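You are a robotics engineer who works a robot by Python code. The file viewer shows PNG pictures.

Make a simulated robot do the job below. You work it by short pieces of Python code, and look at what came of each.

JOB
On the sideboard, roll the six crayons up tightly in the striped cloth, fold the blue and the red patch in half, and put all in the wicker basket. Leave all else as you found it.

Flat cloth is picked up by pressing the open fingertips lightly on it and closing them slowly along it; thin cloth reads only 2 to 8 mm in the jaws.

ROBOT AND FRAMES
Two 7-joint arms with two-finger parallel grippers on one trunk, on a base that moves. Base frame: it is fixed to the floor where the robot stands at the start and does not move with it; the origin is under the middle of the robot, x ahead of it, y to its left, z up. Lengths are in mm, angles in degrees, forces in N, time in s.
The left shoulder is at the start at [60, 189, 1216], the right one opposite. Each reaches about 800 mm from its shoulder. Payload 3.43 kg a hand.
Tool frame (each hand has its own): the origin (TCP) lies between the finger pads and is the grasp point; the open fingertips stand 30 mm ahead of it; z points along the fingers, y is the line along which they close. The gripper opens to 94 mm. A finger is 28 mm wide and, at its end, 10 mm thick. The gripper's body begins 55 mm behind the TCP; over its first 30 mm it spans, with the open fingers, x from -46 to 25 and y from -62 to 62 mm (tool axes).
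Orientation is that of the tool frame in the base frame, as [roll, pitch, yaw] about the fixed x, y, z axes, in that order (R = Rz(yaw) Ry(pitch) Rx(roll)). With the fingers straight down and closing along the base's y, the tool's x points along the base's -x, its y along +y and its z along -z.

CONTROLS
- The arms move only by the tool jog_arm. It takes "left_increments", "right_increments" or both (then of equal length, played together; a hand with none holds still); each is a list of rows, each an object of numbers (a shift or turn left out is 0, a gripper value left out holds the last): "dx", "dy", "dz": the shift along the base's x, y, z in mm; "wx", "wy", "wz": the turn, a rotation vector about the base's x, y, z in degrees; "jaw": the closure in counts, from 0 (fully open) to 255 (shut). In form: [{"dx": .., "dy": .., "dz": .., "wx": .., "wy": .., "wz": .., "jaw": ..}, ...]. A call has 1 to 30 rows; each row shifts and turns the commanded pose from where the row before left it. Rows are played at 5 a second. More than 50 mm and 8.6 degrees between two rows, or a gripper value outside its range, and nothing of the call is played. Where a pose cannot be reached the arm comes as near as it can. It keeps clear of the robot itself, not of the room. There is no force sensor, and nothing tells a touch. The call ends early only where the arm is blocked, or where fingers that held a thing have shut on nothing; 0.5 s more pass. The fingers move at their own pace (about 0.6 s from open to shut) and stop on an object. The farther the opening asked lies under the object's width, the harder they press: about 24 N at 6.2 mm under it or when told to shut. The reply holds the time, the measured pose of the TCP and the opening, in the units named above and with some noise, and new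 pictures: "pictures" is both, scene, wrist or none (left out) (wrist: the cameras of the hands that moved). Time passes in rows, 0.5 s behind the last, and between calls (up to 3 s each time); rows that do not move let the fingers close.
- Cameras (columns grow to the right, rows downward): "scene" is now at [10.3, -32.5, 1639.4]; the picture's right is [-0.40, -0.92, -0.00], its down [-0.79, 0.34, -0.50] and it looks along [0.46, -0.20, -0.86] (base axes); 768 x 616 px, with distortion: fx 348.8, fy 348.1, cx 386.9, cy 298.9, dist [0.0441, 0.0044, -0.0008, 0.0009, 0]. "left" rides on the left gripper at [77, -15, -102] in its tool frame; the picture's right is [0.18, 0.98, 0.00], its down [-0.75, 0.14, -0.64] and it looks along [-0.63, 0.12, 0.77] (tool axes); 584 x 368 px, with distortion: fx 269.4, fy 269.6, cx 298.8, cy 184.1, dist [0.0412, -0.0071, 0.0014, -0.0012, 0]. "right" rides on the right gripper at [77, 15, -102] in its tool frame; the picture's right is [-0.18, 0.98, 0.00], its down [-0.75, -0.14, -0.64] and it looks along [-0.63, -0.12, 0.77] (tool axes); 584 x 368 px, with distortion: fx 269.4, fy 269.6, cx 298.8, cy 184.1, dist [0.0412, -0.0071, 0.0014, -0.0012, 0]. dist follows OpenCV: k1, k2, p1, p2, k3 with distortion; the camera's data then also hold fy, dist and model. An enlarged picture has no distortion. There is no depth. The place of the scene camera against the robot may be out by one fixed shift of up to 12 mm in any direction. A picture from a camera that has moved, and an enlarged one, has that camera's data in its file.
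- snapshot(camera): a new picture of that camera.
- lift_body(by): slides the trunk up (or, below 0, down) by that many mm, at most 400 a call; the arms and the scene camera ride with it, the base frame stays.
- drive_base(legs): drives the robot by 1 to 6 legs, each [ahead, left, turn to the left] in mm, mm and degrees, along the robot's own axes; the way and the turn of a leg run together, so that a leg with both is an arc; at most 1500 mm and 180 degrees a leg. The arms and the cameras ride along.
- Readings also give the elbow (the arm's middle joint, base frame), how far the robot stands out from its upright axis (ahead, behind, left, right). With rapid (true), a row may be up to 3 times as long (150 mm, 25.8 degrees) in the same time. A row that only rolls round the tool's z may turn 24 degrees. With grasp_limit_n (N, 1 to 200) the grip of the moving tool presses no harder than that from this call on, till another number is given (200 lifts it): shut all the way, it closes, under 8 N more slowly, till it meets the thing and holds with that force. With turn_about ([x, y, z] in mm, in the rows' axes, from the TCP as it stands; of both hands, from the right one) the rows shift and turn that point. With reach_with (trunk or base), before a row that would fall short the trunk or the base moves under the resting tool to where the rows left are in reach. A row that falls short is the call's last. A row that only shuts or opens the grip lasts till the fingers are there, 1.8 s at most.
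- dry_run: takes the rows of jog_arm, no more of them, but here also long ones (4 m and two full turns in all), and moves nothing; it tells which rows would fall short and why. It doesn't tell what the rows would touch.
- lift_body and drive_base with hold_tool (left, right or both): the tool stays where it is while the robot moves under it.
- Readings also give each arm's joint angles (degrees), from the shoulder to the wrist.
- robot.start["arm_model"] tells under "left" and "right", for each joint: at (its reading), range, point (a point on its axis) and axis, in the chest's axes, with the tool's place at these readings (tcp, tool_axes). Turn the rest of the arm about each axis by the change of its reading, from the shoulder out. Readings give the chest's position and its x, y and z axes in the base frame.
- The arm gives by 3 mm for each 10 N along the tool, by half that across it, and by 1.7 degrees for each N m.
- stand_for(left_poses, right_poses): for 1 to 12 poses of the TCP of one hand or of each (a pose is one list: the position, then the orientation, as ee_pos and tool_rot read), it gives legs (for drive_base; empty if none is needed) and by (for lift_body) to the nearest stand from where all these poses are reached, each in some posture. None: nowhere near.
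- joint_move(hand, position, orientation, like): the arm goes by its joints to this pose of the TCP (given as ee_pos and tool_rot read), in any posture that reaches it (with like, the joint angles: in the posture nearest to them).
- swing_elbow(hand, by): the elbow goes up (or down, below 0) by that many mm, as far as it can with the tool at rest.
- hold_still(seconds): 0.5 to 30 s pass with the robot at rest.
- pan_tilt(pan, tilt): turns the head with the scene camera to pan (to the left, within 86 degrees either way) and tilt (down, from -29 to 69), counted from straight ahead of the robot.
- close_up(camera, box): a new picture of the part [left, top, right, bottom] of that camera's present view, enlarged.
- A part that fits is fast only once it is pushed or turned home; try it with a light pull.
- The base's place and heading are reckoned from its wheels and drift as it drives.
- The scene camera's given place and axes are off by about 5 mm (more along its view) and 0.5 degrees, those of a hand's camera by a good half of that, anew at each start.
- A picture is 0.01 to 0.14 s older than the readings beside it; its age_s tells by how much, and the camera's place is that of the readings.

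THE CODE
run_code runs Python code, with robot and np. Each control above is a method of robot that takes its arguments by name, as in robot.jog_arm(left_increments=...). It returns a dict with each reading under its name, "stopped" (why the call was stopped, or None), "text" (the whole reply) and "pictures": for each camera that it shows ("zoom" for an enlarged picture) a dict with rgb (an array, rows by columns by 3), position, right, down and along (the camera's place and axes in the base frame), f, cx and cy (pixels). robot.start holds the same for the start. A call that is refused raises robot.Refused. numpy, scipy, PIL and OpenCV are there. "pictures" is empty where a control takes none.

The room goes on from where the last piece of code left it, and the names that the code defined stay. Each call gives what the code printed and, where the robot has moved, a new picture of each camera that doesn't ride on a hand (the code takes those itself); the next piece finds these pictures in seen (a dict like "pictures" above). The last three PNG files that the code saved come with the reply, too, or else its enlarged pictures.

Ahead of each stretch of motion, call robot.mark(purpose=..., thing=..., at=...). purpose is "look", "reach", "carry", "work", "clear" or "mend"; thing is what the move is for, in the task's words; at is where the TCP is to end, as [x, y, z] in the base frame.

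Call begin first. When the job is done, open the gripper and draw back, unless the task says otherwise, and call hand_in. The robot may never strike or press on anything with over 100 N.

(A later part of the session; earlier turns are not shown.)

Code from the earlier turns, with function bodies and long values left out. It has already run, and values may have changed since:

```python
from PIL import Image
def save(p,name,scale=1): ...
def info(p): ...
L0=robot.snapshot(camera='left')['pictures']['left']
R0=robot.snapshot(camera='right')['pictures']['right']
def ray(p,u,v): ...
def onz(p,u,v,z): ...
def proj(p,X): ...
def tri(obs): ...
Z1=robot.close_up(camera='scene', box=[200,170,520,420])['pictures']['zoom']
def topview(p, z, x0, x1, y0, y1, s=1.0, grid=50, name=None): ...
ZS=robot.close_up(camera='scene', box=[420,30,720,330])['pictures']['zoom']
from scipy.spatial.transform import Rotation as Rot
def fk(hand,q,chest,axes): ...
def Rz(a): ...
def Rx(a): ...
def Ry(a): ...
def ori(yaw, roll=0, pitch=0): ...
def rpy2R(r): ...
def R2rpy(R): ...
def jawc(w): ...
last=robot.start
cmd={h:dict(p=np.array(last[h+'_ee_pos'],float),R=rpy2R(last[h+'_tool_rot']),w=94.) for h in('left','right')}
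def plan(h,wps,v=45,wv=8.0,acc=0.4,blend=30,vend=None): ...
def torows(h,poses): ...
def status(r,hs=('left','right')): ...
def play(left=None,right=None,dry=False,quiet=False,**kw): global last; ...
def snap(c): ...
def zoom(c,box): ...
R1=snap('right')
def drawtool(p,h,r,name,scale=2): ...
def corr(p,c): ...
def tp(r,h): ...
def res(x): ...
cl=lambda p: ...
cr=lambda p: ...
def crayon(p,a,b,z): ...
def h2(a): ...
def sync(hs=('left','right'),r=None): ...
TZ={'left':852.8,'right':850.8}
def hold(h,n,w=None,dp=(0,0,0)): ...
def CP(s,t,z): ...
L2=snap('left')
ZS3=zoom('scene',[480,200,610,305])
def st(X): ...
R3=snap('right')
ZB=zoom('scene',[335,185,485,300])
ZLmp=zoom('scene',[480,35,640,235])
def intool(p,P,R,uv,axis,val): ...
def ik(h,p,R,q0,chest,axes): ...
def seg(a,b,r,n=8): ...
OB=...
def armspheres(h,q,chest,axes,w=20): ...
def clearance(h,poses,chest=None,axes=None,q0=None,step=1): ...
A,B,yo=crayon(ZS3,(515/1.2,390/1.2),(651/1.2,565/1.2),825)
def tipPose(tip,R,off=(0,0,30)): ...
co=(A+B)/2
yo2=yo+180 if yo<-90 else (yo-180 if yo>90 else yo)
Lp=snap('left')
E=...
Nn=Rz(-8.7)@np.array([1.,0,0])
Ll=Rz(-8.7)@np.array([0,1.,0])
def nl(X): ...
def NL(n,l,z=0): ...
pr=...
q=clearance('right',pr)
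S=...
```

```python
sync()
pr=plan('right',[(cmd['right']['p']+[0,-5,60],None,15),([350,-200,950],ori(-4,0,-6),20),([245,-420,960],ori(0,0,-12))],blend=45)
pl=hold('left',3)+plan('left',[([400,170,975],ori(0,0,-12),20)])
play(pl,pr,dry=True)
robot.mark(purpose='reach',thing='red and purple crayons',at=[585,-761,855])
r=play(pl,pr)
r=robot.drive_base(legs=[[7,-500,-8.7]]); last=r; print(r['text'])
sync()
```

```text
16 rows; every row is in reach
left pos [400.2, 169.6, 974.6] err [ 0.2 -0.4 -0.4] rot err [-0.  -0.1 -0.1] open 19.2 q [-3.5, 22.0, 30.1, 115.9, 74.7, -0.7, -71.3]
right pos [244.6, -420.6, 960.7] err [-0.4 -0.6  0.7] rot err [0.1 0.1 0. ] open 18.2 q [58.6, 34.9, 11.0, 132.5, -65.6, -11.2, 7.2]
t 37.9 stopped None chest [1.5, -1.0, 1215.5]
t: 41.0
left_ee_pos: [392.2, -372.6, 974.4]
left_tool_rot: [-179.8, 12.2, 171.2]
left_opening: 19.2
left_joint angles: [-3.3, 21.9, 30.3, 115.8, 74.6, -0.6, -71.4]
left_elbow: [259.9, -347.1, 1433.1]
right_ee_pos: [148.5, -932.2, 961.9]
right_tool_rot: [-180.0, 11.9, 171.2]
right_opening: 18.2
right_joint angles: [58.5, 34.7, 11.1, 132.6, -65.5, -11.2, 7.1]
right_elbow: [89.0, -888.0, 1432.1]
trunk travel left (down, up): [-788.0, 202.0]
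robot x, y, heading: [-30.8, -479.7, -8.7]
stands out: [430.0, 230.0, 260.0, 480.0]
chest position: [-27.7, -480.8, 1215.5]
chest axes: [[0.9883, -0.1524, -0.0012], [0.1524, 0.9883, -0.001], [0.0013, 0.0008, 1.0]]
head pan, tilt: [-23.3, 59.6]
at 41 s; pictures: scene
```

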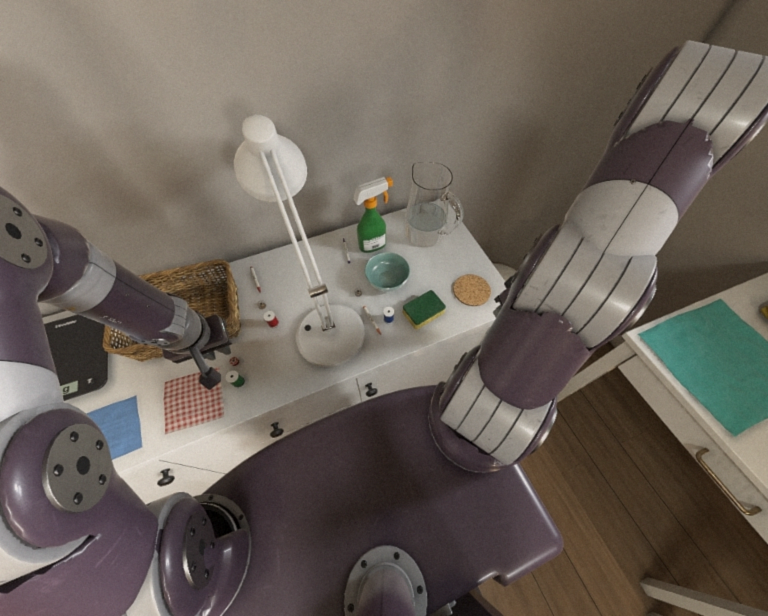

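```python
ZA=zoom('scene',[200,100,480,380]); save(ZA,'a.png',1.5)
ZA2=zoom('scene',[310,165,440,295]); save(ZA2,'b.png',1.5)
ZA3=zoom('scene',[170,245,310,355]); save(ZA3,'c.png',1.5)
print(info(ZA))
```

```text
{'position': [-23.1, -511.1, 1639.0], 'right': [-0.5308, -0.8475, 0.0014], 'down': [-0.7318, 0.4575, -0.5051], 'along': [0.4274, -0.2691, -0.8631], 'f': 773.1, 'cx': 485.7, 'cy': 434.5, 'age_s': 0.117}
at 41 s; pictures: a.png, b.png, c.png
```

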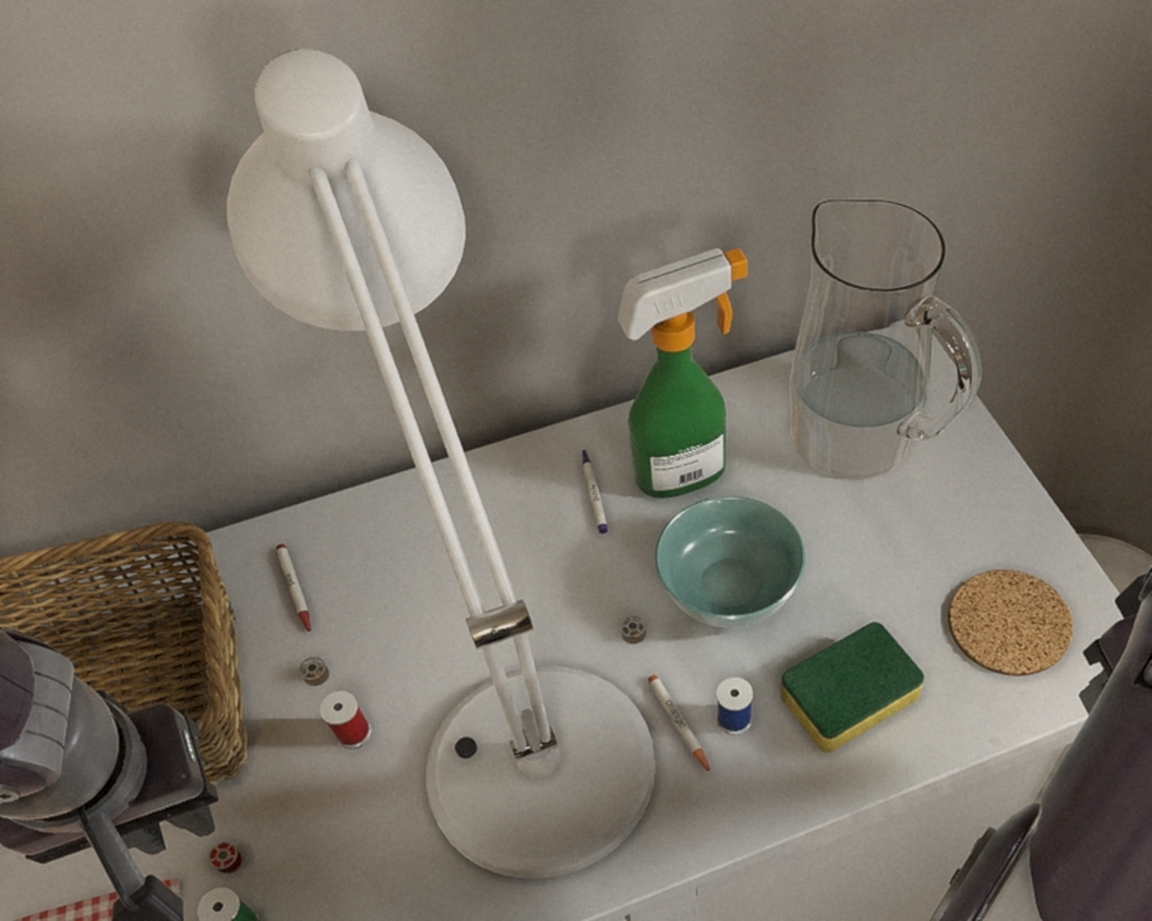

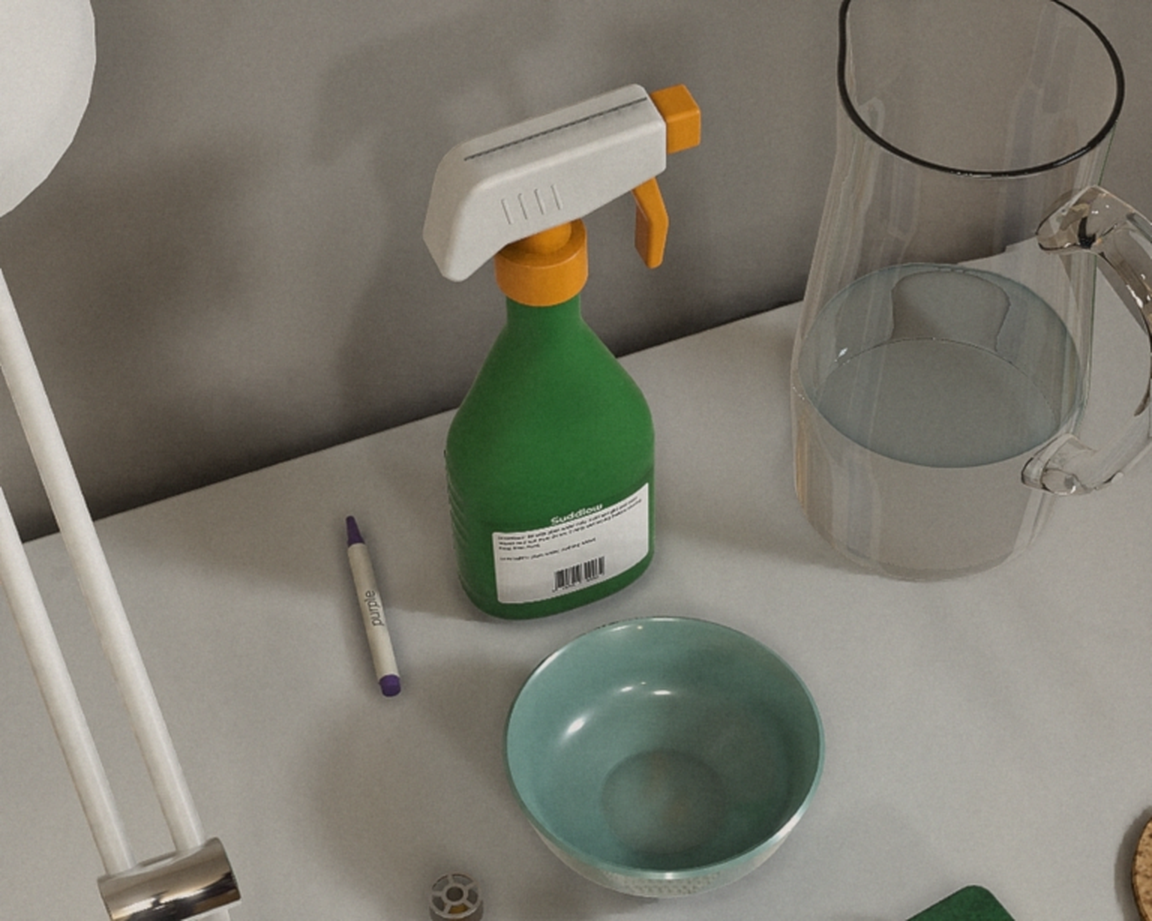

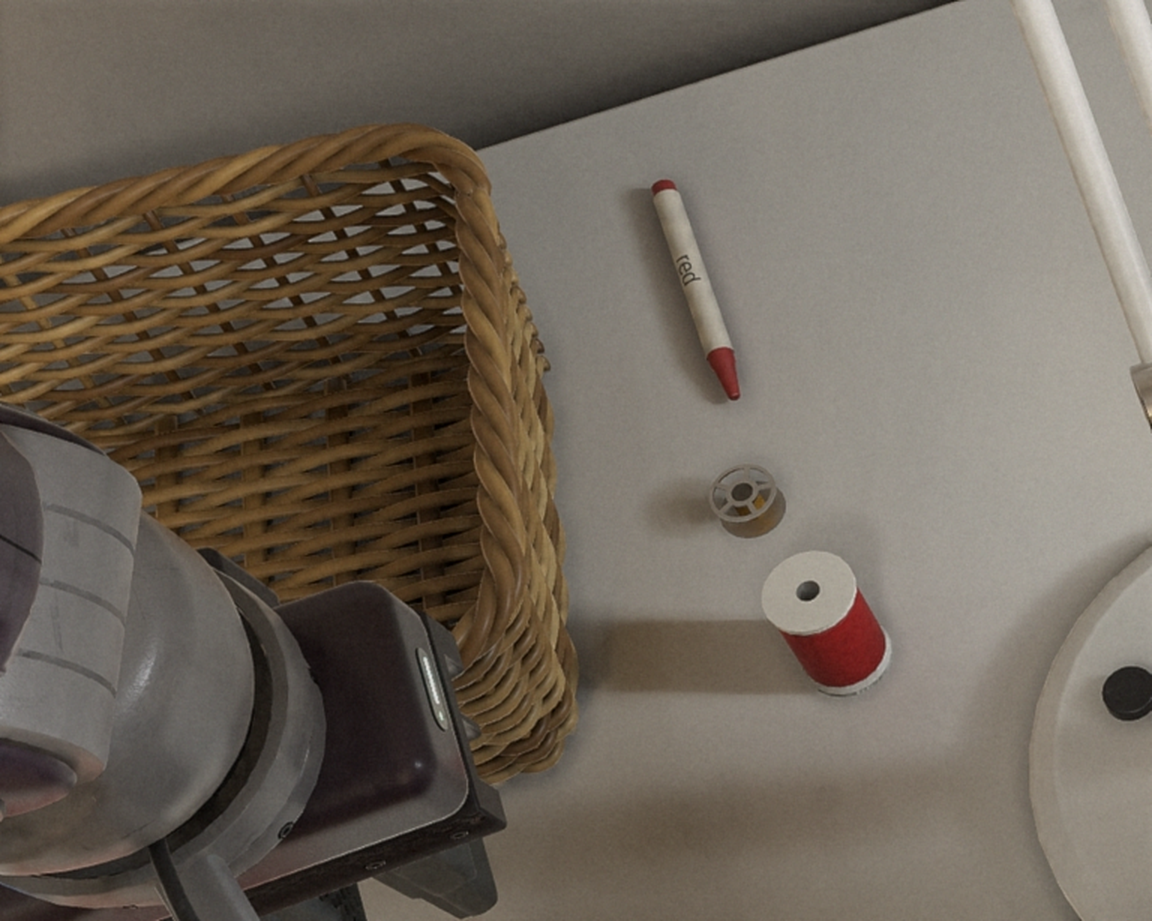

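```python
def k15(a): return (a[0]/1.5,a[1]/1.5)
Ar,Br,yr=crayon(ZA3,k15((663,187)),k15((734,396)),825)
Ap,Bp,yp=crayon(ZA2,k15((390,688)),k15((351,519)),825)
Ao,Bo,yo=crayon(ZA,k15((652,677)),k15((707,768)),825)
print('old red tip',onz(ZB,*k15((914,388)),825))
dr=np.mean([Br-onz(ZB,*k15((914,388)),825),Ap-[542.7,-747.4,825],Bp-[628.2,-775.2,825],Ao-[393.9,-712.2,825],Bo-[301.4,-708.7,825]],0); print('drift',dr)
def sh(p,d): q=dict(p); q['position']=np.array(p['position'])+d; return q
o=sh(ZLmp,dr)
for nm,a,b in [('cap',(586,142),(308,92)),('n1',(552,244),(316,172)),('elbow',(685,826),(500,624)),('shade',(455,335),(346,218))]:
    print(nm,tri([(o,*k15(a)),(ZA,*k15(b))]))
for nm,a,b in [('nozzle',(792,458),(682,86)),('head back',(623,560),(452,280)),('label tl',(553,738),(494,534)),('collar',(668,575),(543,280))]:
    print(nm,tri([(o,*k15(a)),(ZA2,*k15(b))]))
ims=[np.hstack([topview(sh(ZB,dr),z,440,700,-520,-340,2,grid=20),topview(ZA3,z,440,700,-520,-340,2,grid=20)]) for z in (915,930)]
Image.fromarray(np.hstack(ims)).save('a.png')
# bottle's left silhouette on plane x=566
print([ (lambda o,d:o+d*(570-o[0])/d[0])(*ray(ZA2,*k15(q))) for q in [(462,580),(450,520),(446,450),(458,412),(490,350),(507,320),(425,235),(440,160)]])
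```

```text
A [ 672.2 -494.2  825. ] B [ 580.6 -483.4  825. ] mid [ 626.4 -488.8  825. ] len 92.1 yaw 173.2
A [ 541.6 -737.2  825. ] B [ 627.5 -765.8  825. ] mid [ 584.5 -751.5  825. ] len 90.5 yaw -18.5
A [ 392.7 -700.3  825. ] B [ 301.1 -695.9  825. ] mid [ 346.9 -698.1  825. ] len 91.7 yaw 177.3
old red tip [ 580.2 -494.9  825. ]
drift [-0.6 11.1  0. ]
cap (array([ 555.3, -619.7, 1269.5]), [0.9112651376553444, 0.9112651376552381])
n1 (array([ 540.5, -607.3, 1237.1]), [0.3690698985873031, 0.3690698985874727])
elbow (array([ 323.2, -582.3, 1103.2]), [0.3797150927181783, 0.3797150927181426])
shade (array([ 591.3, -623.8, 1164.6]), [1.082587986546993, 1.082587986547056])
nozzle (array([ 565.6, -889.7, 1040.6]), [0.15687725617572928, 0.15687725617560483])
head back (array([ 566.2, -793.8,  999.5]), [0.8248254735877004, 0.8248254735875822])
label tl (array([ 551.2, -794.4,  875.3]), [0.4130188525224396, 0.4130188525224414])
collar (array([ 557.8, -826.5,  987.1]), [0.9267426535100631, 0.9267426535103312])
[array([ 570. , -787.3,  830.8]), array([ 570. , -784.9,  870.2]), array([ 570. , -786.4,  910.4]), array([ 570. , -793.1,  927.7]), array([ 570. , -808.8,  952. ]), array([ 570. , -816.8,  963.2]), array([ 570. , -787.3, 1019.8]), array([ 570. , -795.8, 1049.1])]
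at 41 s; pictures: a.png
```

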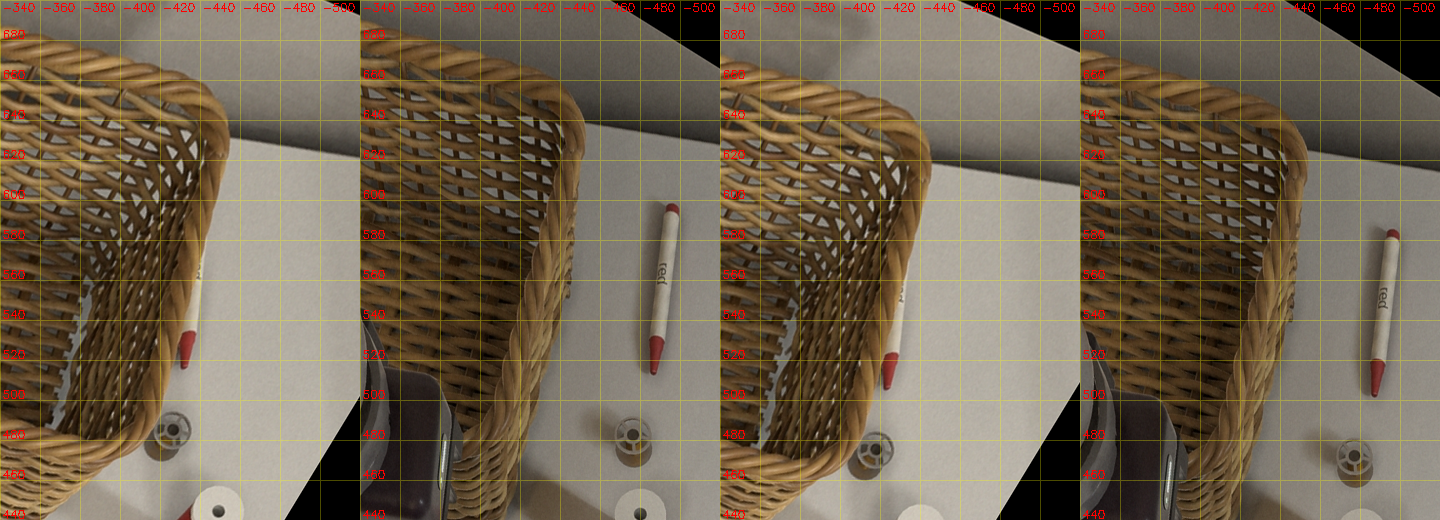

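```python
for n in list(OB):
    if n!='bottle': OB[n]=[(c+dr,r) for c,r in OB[n]]
OB['bottle']=[(np.array([568,y,z],float),22) for y in(-807,-830,-853) for z in np.arange(840,915,12)]+[(np.array([568,y,z],float),14) for y in(-801,-830,-860) for z in (1005,1025,1040)]+seg([568,-830,920],[568,-830,1000],25,5)
OB['rim']=seg([632,-446,920],[485,-412,920],7,24)+seg([632,-446,920],[660,-425,920],7,5)+seg([485,-412,920],[470,-385,920],7,5)+seg([470,-385,920],[520,-170,920],7,24)
OB['small']=seg([473,-478,830],[473,-478,856],15,3)+seg([328,-737,830],[328,-737,856],15,3)+[(np.array([450+57*np.cos(a),-815+57*np.sin(a),868]),5) for a in np.linspace(0,6.28,30)]
def lowest(R,w):
    c=np.array([[x,y,30] for x in(-14,14) for y in(-w/2-8.5,w/2+8.5)])@R.T
    return c[:,2].min()
def grasp_pose(c,R,w,tz,clear=0.3,g=(9,0,28)):
    p=np.array([c[0],c[1],825.])-R@np.array(g,float); p[2]=tz-30+clear-lowest(R,w); return p
cR=(Ar+Br)/2; cP=(Ap+Bp)/2
RL=ori(yr-180,9,-9); RP=ori(yp,-9,-12)
gL=grasp_pose(cR,RL,18,TZ['left']); gP=grasp_pose(cP,RP,18,TZ['right']); print(gL,gP)
sync()
pl=plan('left',[([480,-480,935],RL,18),(gL+[-25,-2,45],),(gL+[-8,-1,22],)],blend=35)
pr=plan('right',[([290,-770,935],ori(-12,-3,-18),18),([420,-735,900],ori(yp,-6,-20)),(gP+[-30,10,24],ori(yp,-9,-16)),(gP+[-8,3,18],RP)],blend=35)
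clearance('left',pl+[(gL,RL,18)]); clearance('right',pr+[(gP,RP,18)])
play(pl+[(gL,RL,18)],pr+[(gP,RP,18)],dry=True);
```

```text
[ 630.3 -493.8  857.3] [ 588.8 -748.1  855.7]
ik miss 8 5
ik miss 9 9
{'lamp_low': (66, 3, 32), 'lamp_up': (41, 4, 14), 'lamp_cap': (45, 6, 15), 'shade': (12, 6, 15), 'bottle': (220, 9, 15), 'rim': (7, 9, 30), 'small': (33, 3, 33)} q end [ -14.2  100.9  -12.4   30.1  164.   -54.7 -156. ]
{'lamp_low': (51, 9, 32), 'lamp_up': (29, 14, 10), 'lamp_cap': (46, 13, 14), 'shade': (12, 13, 14), 'bottle': (9, 14, 33), 'rim': (233, 12, 31), 'small': (-7, 9, 33)} q end [  -5.7   96.8  -15.9   45.9  163.6  -44.9 -154.7]
15 rows; left hand would fall short: row 8, 9, 10 (row 8: joint 5 at its end (1 is at the shoulder); short by 12.0 mm and 0.0 degrees; no clear posture reaches the last pose from here; it does with the base 100.0 mm ahead and 0.0 to the left; it does with the tool turned by [-3.0, -29.0, -5.0] degrees about the base axes; with reach_with the robot looks for a place from which the rows are in reach)
at 41 s; pictures: scene
```

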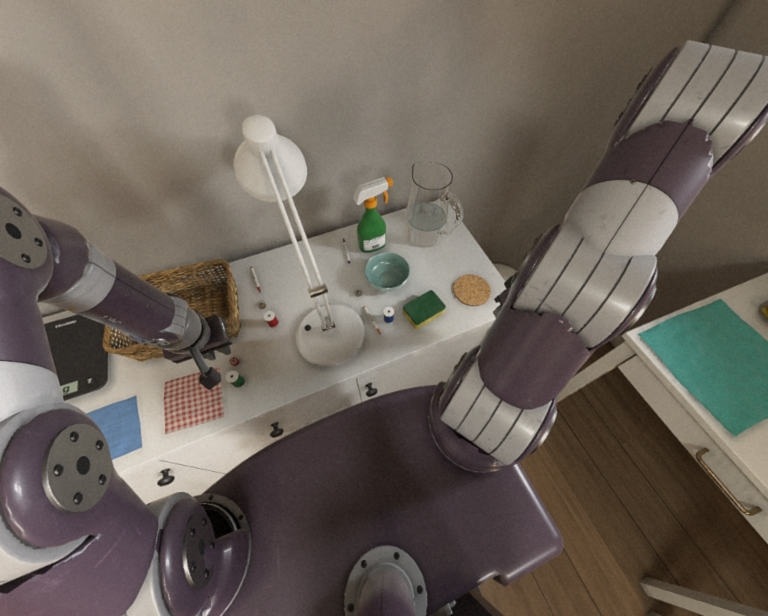

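```python
def jpath(h,p,R,w,guess,v=42,wv=7.5,qv=14):
    """first leg by joint interpolation in my arm model, as poses"""
    ch,ax=last['chest position'],last['chest axes']; q0=np.array(last[h+'_joint angles'],float)
    q1,e=ik(h,np.array(p,float),R,np.array(guess,float),ch,ax); print(h,'q1',q1,'e',round(e,1))
    _,t0,R0=fk(h,q0,ch,ax); dp=cmd[h]['p']-t0; dR=Rot.from_matrix(cmd[h]['R']@R0.T).as_rotvec()
    n=max(4,int(np.ceil(np.abs(q1-q0).max()/qv)))
    while True:
        out=[]
        for s in (np.arange(1,n+1)/n):
            s=0.5*s+0.5*(3*s*s-2*s**3)
            _,t,Rt=fk(h,q0+(q1-q0)*s,ch,ax); out.append((t+dp*(1-s),Rot.from_rotvec(dR*(1-s)).as_matrix()@Rt,w))
        rows=torows(h,out)
        if max(np.linalg.norm([r['dx'],r['dy'],r['dz']]) for r in rows)<=v+5 and max(np.linalg.norm([r['wx'],r['wy'],r['wz']]) for r in rows)<=wv+.7: return out
        n+=1
def cont(h,first,wps,**kw):
    sv=cmd[h]; cmd[h]=dict(p=first[-1][0],R=first[-1][1],w=first[-1][2]); out=plan(h,wps,**kw); cmd[h]=sv; return list(first)+out
RL=ori(yr-180,9,-14); RP=ori(yp,-9,-15)
gL=grasp_pose(cR,RL,18,TZ['left']); gP=grasp_pose(cP,RP,18,TZ['right']); print(gL,gP)
f=jpath('left',[500,-478,940],ori(yr-180,0,-10),18,[-15,40,25,85,0,25,10])
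pl=cont('left',f,[(gL+[-30,0,32],ori(yr-180,3,-16)),(gL+[-5,0,20],ori(yr-180,6,-15))],blend=20,v=35)
f=jpath('right',[400,-740,920],ori(yp,0,-10),18,[0,35,35,90,0,15,10])
pr=cont('right',f,[([480,-722,893],ori(yp,-3,-16)),(gP+[-35,10,20],ori(yp,-8,-18)),(gP+[-10,4,16],ori(yp,-9,-16))],blend=20,v=35)
clearance('left',pl+[(gL,RL,18)]); clearance('right',pr+[(gP,RP,18)])
r=play(pl+[(gL,RL,18)],pr+[(gP,RP,18)],dry=True); print(r.keys())
print(np.array([p[0] for p in pl]));print(np.array([p[0] for p in pr]))
```

```text
[ 627.8 -493.6  857.9] [ 587.4 -747.6  856. ]
left q1 [-14.3  43.7  25.1  79.9  -7.9  21.9  23.4] e 0.0
right q1 [-0.3 32.6 39.3 89.  -9.5  9.3 19.3] e 0.1
{'lamp_low': (81, 6, 32), 'lamp_up': (67, 13, 10), 'lamp_cap': (69, 12, 14), 'shade': (37, 12, 14), 'bottle': (225, 13, 15), 'rim': (6, 13, 30), 'small': (43, 5, 33)} q end [-14.1  96.5 -14.4  43.8 -18.   44.3  26.8]
{'lamp_low': (51, 12, 32), 'lamp_up': (27, 17, 10), 'lamp_cap': (53, 16, 14), 'shade': (19, 16, 14), 'bottle': (9, 17, 33), 'rim': (233, 17, 31), 'small': (3, 12, 33)} q end [ -6.   84.4   4.1  42.1 -19.9  38.8  28.9]
18 rows; every row is in reach
dict_keys(['stopped', 'text', 'every row is in reach', 'pictures'])
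[[ 408.4 -390.4  971.9]
 [ 427.2 -414.4  968. ]
 [ 444.4 -438.4  962.4]
 [ 459.4 -457.4  955.4]
 [ 473.9 -469.3  948.3]
 [ 488.3 -475.4  942.9]
 [ 500.  -478.   940. ]
 [ 511.1 -479.8  934.3]
 [ 533.4 -483.3  922.9]
 [ 561.2 -487.7  908.7]
 [ 589.1 -492.   894.4]
 [ 611.5 -493.6  883.4]
 [ 622.8 -493.6  877.9]]
[[ 165.4 -934.5  958.6]
 [ 189.8 -934.5  954.4]
 [ 220.3 -929.7  949.6]
 [ 254.7 -917.7  944.6]
 [ 290.3 -897.4  939.5]
 [ 323.9 -869.2  934.6]
 [ 352.8 -835.4  929.9]
 [ 375.2 -799.6  925.8]
 [ 390.7 -766.2  922.4]
 [ 400.  -740.   920. ]
 [ 412.9 -737.1  915.6]
 [ 438.8 -731.3  906.9]
 [ 471.1 -724.5  896.1]
 [ 504.1 -727.2  887.3]
 [ 537.4 -734.4  879.6]
 [ 564.  -740.4  874.2]
 [ 577.4 -743.6  872. ]]
at 41 s; pictures: scene
```

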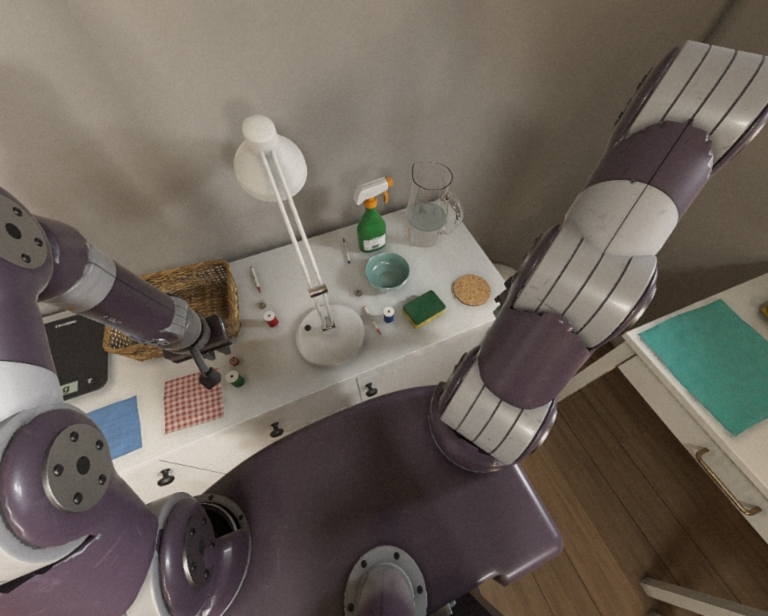

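```python
f=jpath('left',[505,-478,938],ori(yr-180,0,-10),18,[-15,40,25,85,0,25,10])
pl=f
f=jpath('right',[430,-725,920],ori(yp,0,-11),18,[0,35,35,90,0,15,10])
pr=f
clearance('left',pl); clearance('right',pr)
robot.mark(purpose='reach',thing='red and purple crayons',at=[float(x) for x in gP])
r=play(pl,pr)
La=snap('left');Ra=snap('right'); save(La,'a.png',2); save(Ra,'b.png',2)
```

```text
left q1 [-14.   44.9  24.6  78.7  -7.6  22.4  22.8] e 0.0
right q1 [ -3.2  36.3  36.9  84.  -10.6  12.3  23.1] e 0.1
{'lamp_low': (84, 6, 32), 'lamp_up': (75, 6, 15), 'lamp_cap': (100, 6, 15), 'shade': (76, 6, 15), 'bottle': (262, 6, 20), 'rim': (19, 3, 36), 'small': (43, 5, 33)} q end [-14.   59.8  -6.   97.9  -8.9  19.   24.2]
{'lamp_low': (54, 10, 32), 'lamp_up': (60, 10, 14), 'lamp_cap': (129, 10, 15), 'shade': (104, 10, 15), 'bottle': (105, 9, 20), 'rim': (267, 10, 30), 'small': (17, 9, 33)} q end [ -3.2  47.   15.8  98.4 -15.9   8.3  28.4]
left pos [505.0, -479.8, 938.4] err [-0.  -1.8  0.4] rot err [ 0.4 -0.1  0. ] open 19.2 q [-14.1, 62.7, -12.7, 101.9, -9.9, 18.7, 25.1]
right pos [430.2, -727.1, 919.0] err [ 0.2 -2.1 -1. ] rot err [ 0.3  0.1 -0.1] open 18.2 q [-3.4, 43.3, 22.5, 94.6, -14.2, 9.2, 26.9]
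t 43.7 stopped None chest [-26.8, -483.0, 1215.6]
at 44 s; pictures: scene, a.png, b.png
```

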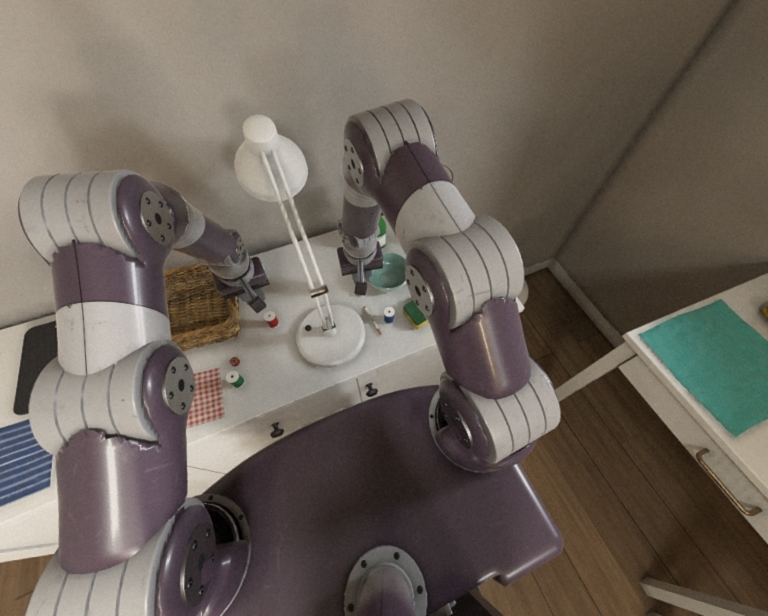

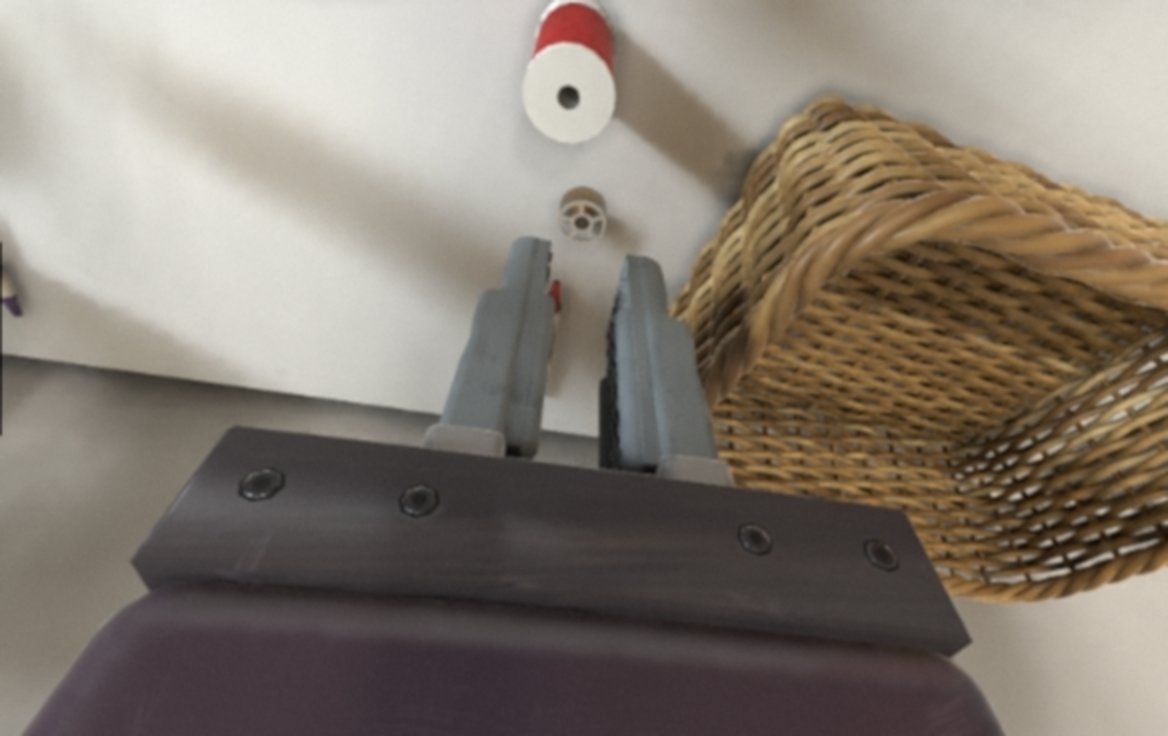

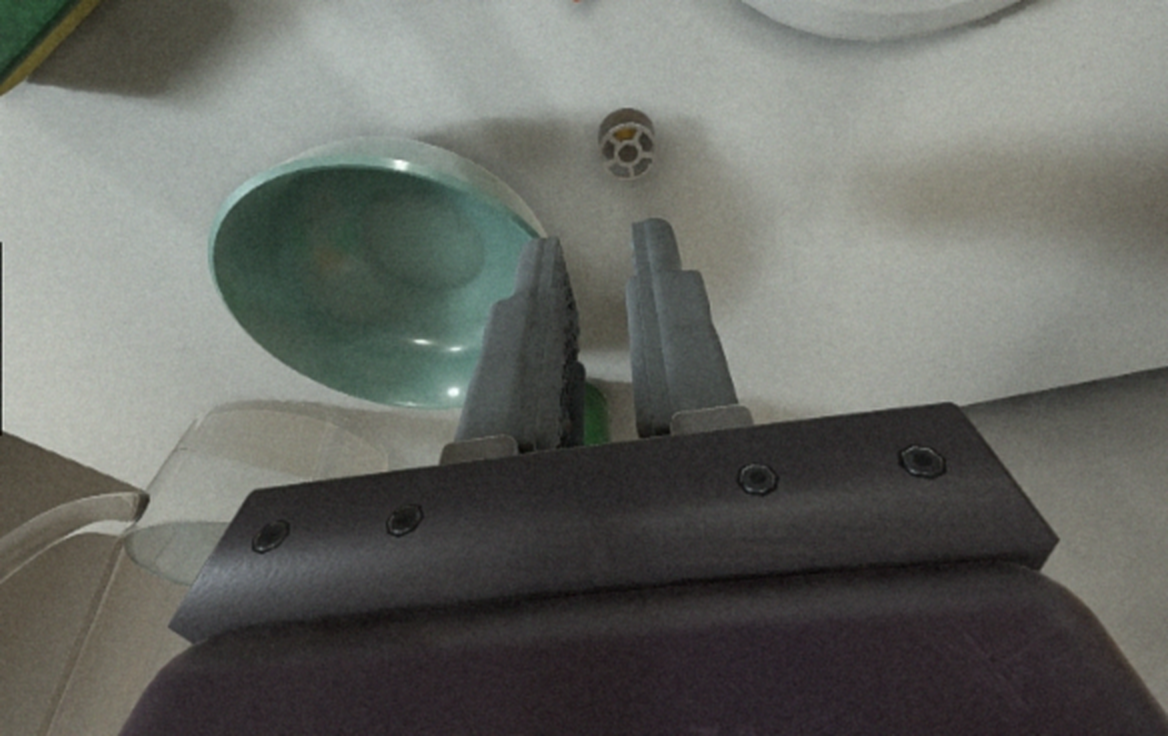

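```python
dL=onz(cl(La),*h2((582,221)),834)-onz(ZA3,*k15((742,491)),833); dR_=onz(cr(Ra),*h2((627,153)),832)-onz(ZA2,*k15((455,892)),833); print(dL,dR_)
print('bowl',tri([(cr(Ra),*h2((210,255))),(ZA2,*k15((818,700)))]))
dL[2]=0;dR_[2]=0
sync()
gL=grasp_pose(cR+dL,RL,18,TZ['left']); gP=grasp_pose(cP+dR_,RP,18,TZ['right'])
pl=plan('left',[(gL+[-30,0,32],ori(yr-180,3,-16)),(gL+[-5,0,18],ori(yr-180,7,-15))],blend=20,v=30)
pr=plan('right',[([490,-722,902],ori(yp,-3,-16)),(gP+[-35,10,20],ori(yp,-8,-18)),(gP+[-10,4,15],ori(yp,-9,-16))],blend=20,v=30)
clearance('left',pl+[(gL,RL,18)]); clearance('right',pr+[(gP,RP,18)])
r=play(pl,pr)
zl=zoom('left',[190,20,400,220]); zr=zoom('right',[190,20,400,220])
Image.fromarray(np.hstack([zl['rgb'],zr['rgb']])).resize((1752,558),Image.LANCZOS).save('a.png')
Lb=snap('left');Rb=snap('right'); Image.fromarray(np.hstack([Lb['rgb'],Rb['rgb']])).resize((1752,552),Image.LANCZOS).save('b.png')
save(zoom('scene',[190,110,440,330]),'c.png',1.4)
```

```text
[-1.6 -9.8  1. ] [-1.8 -8.3 -1. ]
bowl (array([ 398.5, -848.2,  873.7]), [17.170881293405674, 17.170881293405756])
{'lamp_low': (83, 0, 32), 'lamp_up': (60, 7, 10), 'lamp_cap': (62, 6, 14), 'shade': (29, 6, 14), 'bottle': (215, 7, 15), 'rim': (15, 7, 30), 'small': (47, 0, 33)} q end [-14.9  98.6 -17.7  44.3 -17.9  45.1  27.4]
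{'lamp_low': (53, 1, 32), 'lamp_up': (34, 7, 10), 'lamp_cap': (58, 6, 14), 'shade': (24, 6, 14), 'bottle': (1, 7, 33), 'rim': (241, 6, 31), 'small': (11, 1, 33)} q end [ -5.3  83.1   5.2  42.9 -20.2  37.9  28.6]
left pos [620.8, -504.0, 875.5] err [-0.4 -0.6 -0.4] rot err [-0.4  0.2  0.1] open 19.2 q [-14.3, 90.7, -17.0, 57.0, -16.9, 37.8, 28.0]
right pos [575.5, -751.6, 870.7] err [-0.   0.3 -0.3] rot err [-0.  -0.3  0.2] open 18.2 q [-6.0, 74.5, 10.5, 51.1, -24.2, 32.4, 33.5]
t 46.2 stopped None chest [-25.9, -482.8, 1215.6]
at 46 s; pictures: scene, a.png, b.png, c.png
```

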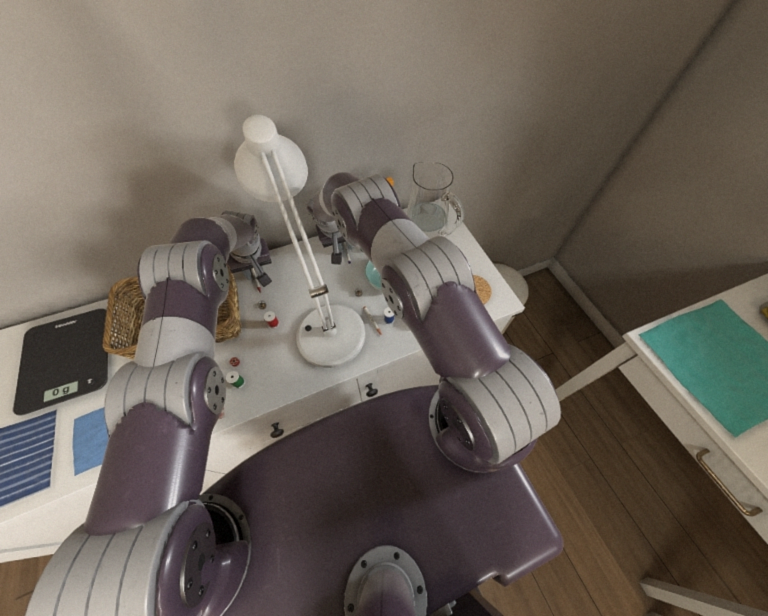

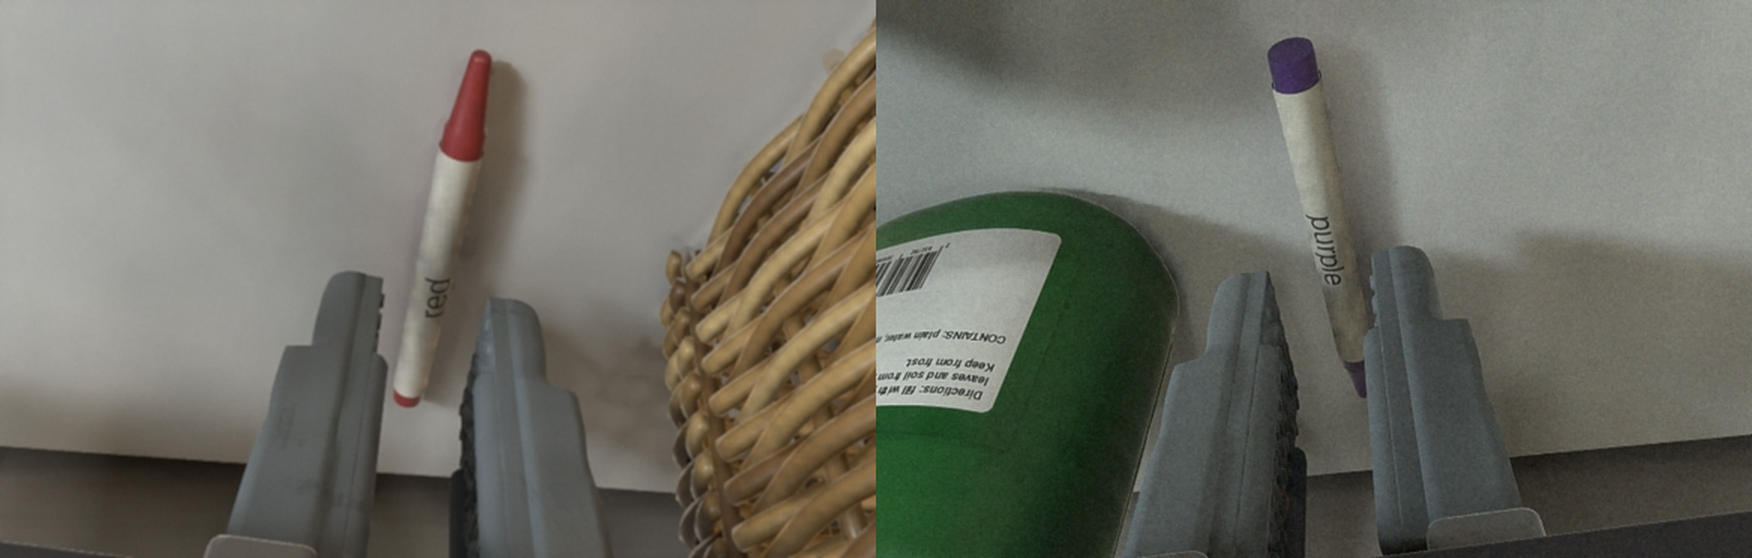

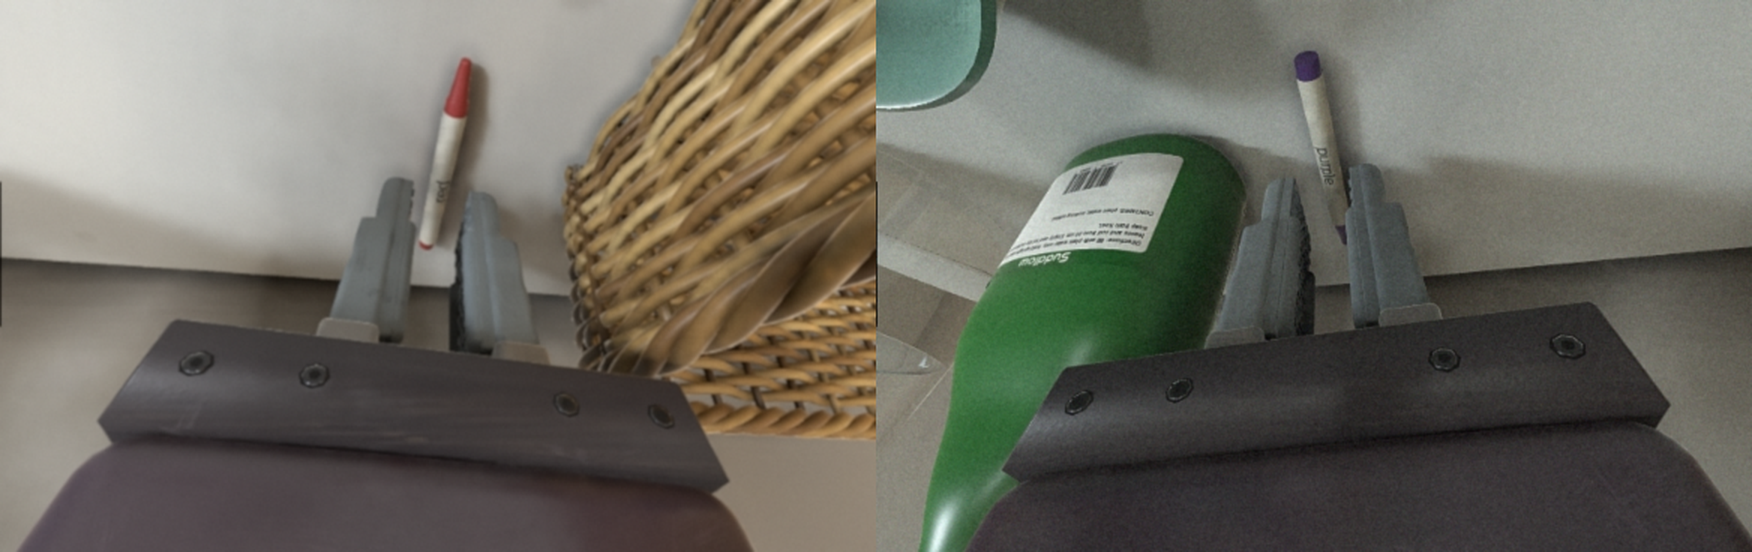

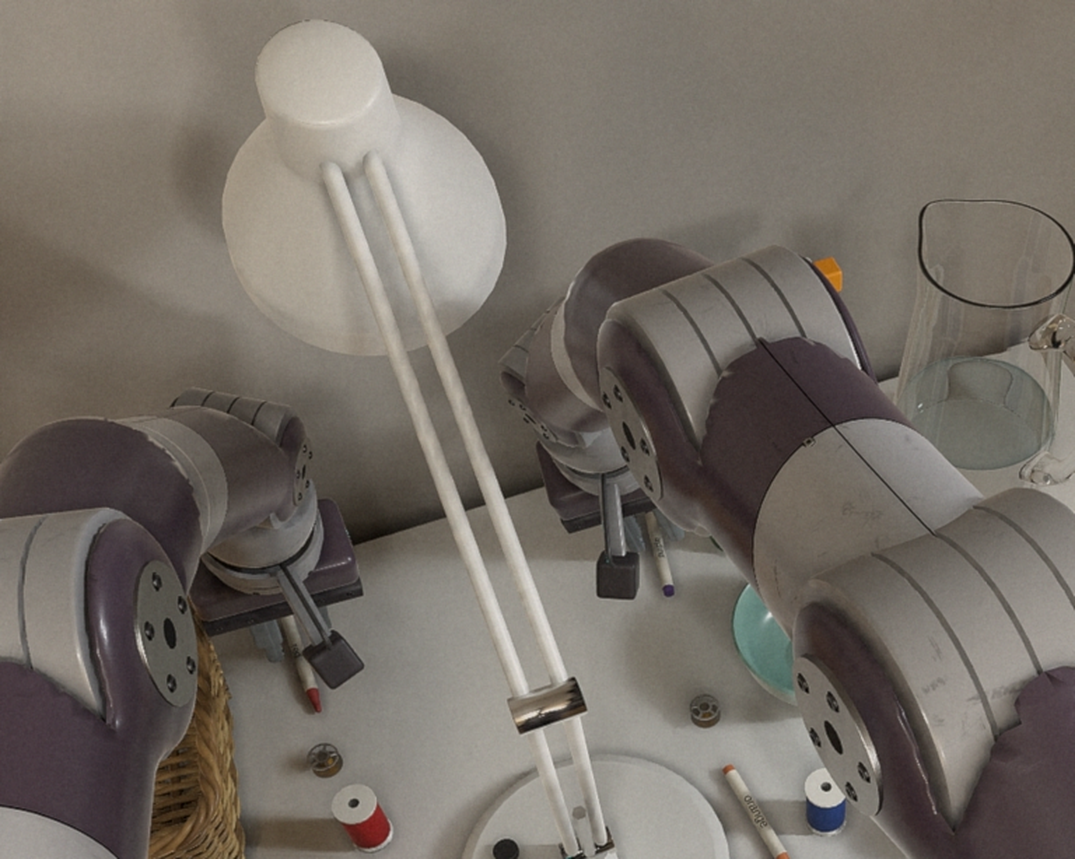

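```python
for n in list(OB): OB[n]=[(c+np.array([-1.7,-9,0]),r) for c,r in OB[n]]
def crayon_z(p,a,b,L=90.2):
    zs=np.arange(812,850,0.25); ls=[np.linalg.norm(onz(p,*a,z)-onz(p,*b,z)) for z in zs]
    z=zs[np.argmin(np.abs(np.array(ls)-L))]; return crayon(p,a,b,z)
A1,B1,y1=crayon_z(cl(zl),k15((481,55)),k15((406,399)))
A2,B2,y2=crayon_z(cr(zr),k15((1290-876,49)),k15((1362-876,393)))
for z in(822,825,828):
    print(z,np.linalg.norm(onz(cl(zl),*k15((440,152)),z)-onz(cl(zl),*k15((483,157)),z)),np.linalg.norm(onz(cr(zr),*k15((1272-876,88)),z)-onz(cr(zr),*k15((1321-876,78)),z)))
print(tri([(cl(La),*h2((556,283))),(cl(zl),*k15((481,53)))]))
save(zl,'a.png',2);save(zr,'b.png',2)
```

```text
A [ 578.6 -493.7  828.5] B [ 668.3 -504.   828.5] mid [ 623.5 -498.8  828.5] len 90.3 yaw -6.6
A [ 536.9 -744.1  826.8] B [ 622.4 -772.9  826.8] mid [ 579.7 -758.5  826.8] len 90.2 yaw -18.6
822 8.502759833249941 8.946322090585968
825 8.308723673382428 8.729754393628427
828 8.114687513514902 8.513186696670862
(array([ 579.1, -493.4,  827.1]), [0.11096159704825624, 0.11096159704824074])
at 46 s; pictures: a.png, b.png
```

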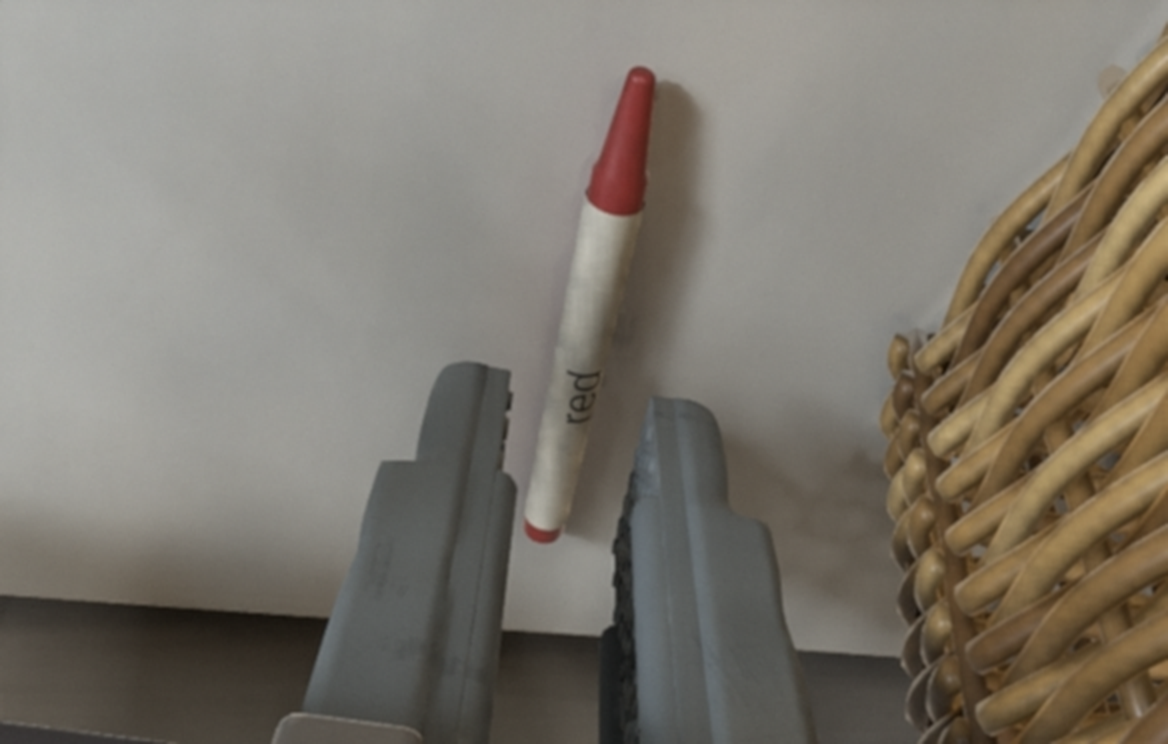

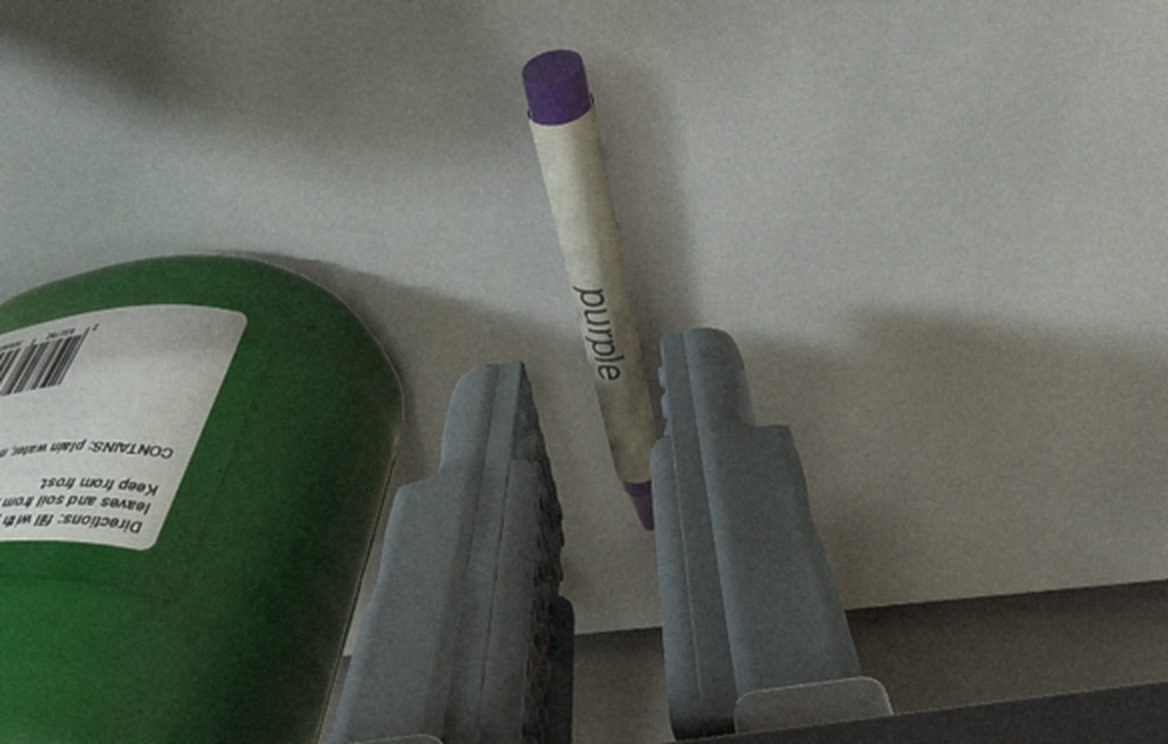

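```python
sync()
RL=ori(y1,8,-14); RP=ori(y2,-8.5,-15)
cR=A1+(B1-A1)*0.52; cP=A2+(B2-A2)*0.47
gL=grasp_pose(cR,RL,18,853.2,clear=-0.8); gP=grasp_pose(cP,RP,18,851.6,clear=-0.8); print(gL,gP)
pl=plan('left',[(gL+[0,0,5],RL),(gL,)],v=8,blend=3); pr=plan('right',[(gP+[0,0,5],RP),(gP,)],v=8,blend=3)
clearance('left',pl[-2:]); clearance('right',pr[-2:])
r=play(pl,pr)
zl=zoom('left',[220,70,380,170]); zr=zoom('right',[220,70,380,170])
save(zl,'a.png',2);save(zr,'b.png',2)
```

```text
[ 626.8 -503.3  857. ] [ 579.9 -754.   855.6]
{'lamp_low': (106, 1, 9), 'lamp_up': (71, 1, 10), 'lamp_cap': (76, 0, 14), 'shade': (42, 0, 14), 'bottle': (227, 0, 15), 'rim': (5, 0, 30), 'small': (61, 1, 32)} q end [-14.6  97.9 -17.2  45.  -16.8  44.   26.9]
{'lamp_low': (75, 1, 7), 'lamp_up': (25, 1, 10), 'lamp_cap': (59, 0, 13), 'shade': (26, 0, 14), 'bottle': (9, 0, 33), 'rim': (232, 0, 31), 'small': (56, 1, 26)} q end [ -5.2  80.5   7.3  45.7 -20.5  35.6  29.7]
left pos [626.4, -502.7, 857.4] err [-0.4  0.6  0.4] rot err [ 0.1 -0.  -0.1] open 19.2 q [-14.4, 96.8, -17.1, 47.2, -17.1, 42.8, 27.1]
right pos [580.0, -754.4, 856.0] err [ 0.1 -0.4  0.4] rot err [-0.2  0.2  0.1] open 18.0 q [-5.5, 80.0, 7.6, 46.0, -21.0, 35.7, 30.1]
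t 48.0 stopped None chest [-25.9, -483.0, 1215.6]
at 48 s; pictures: scene, a.png, b.png
```

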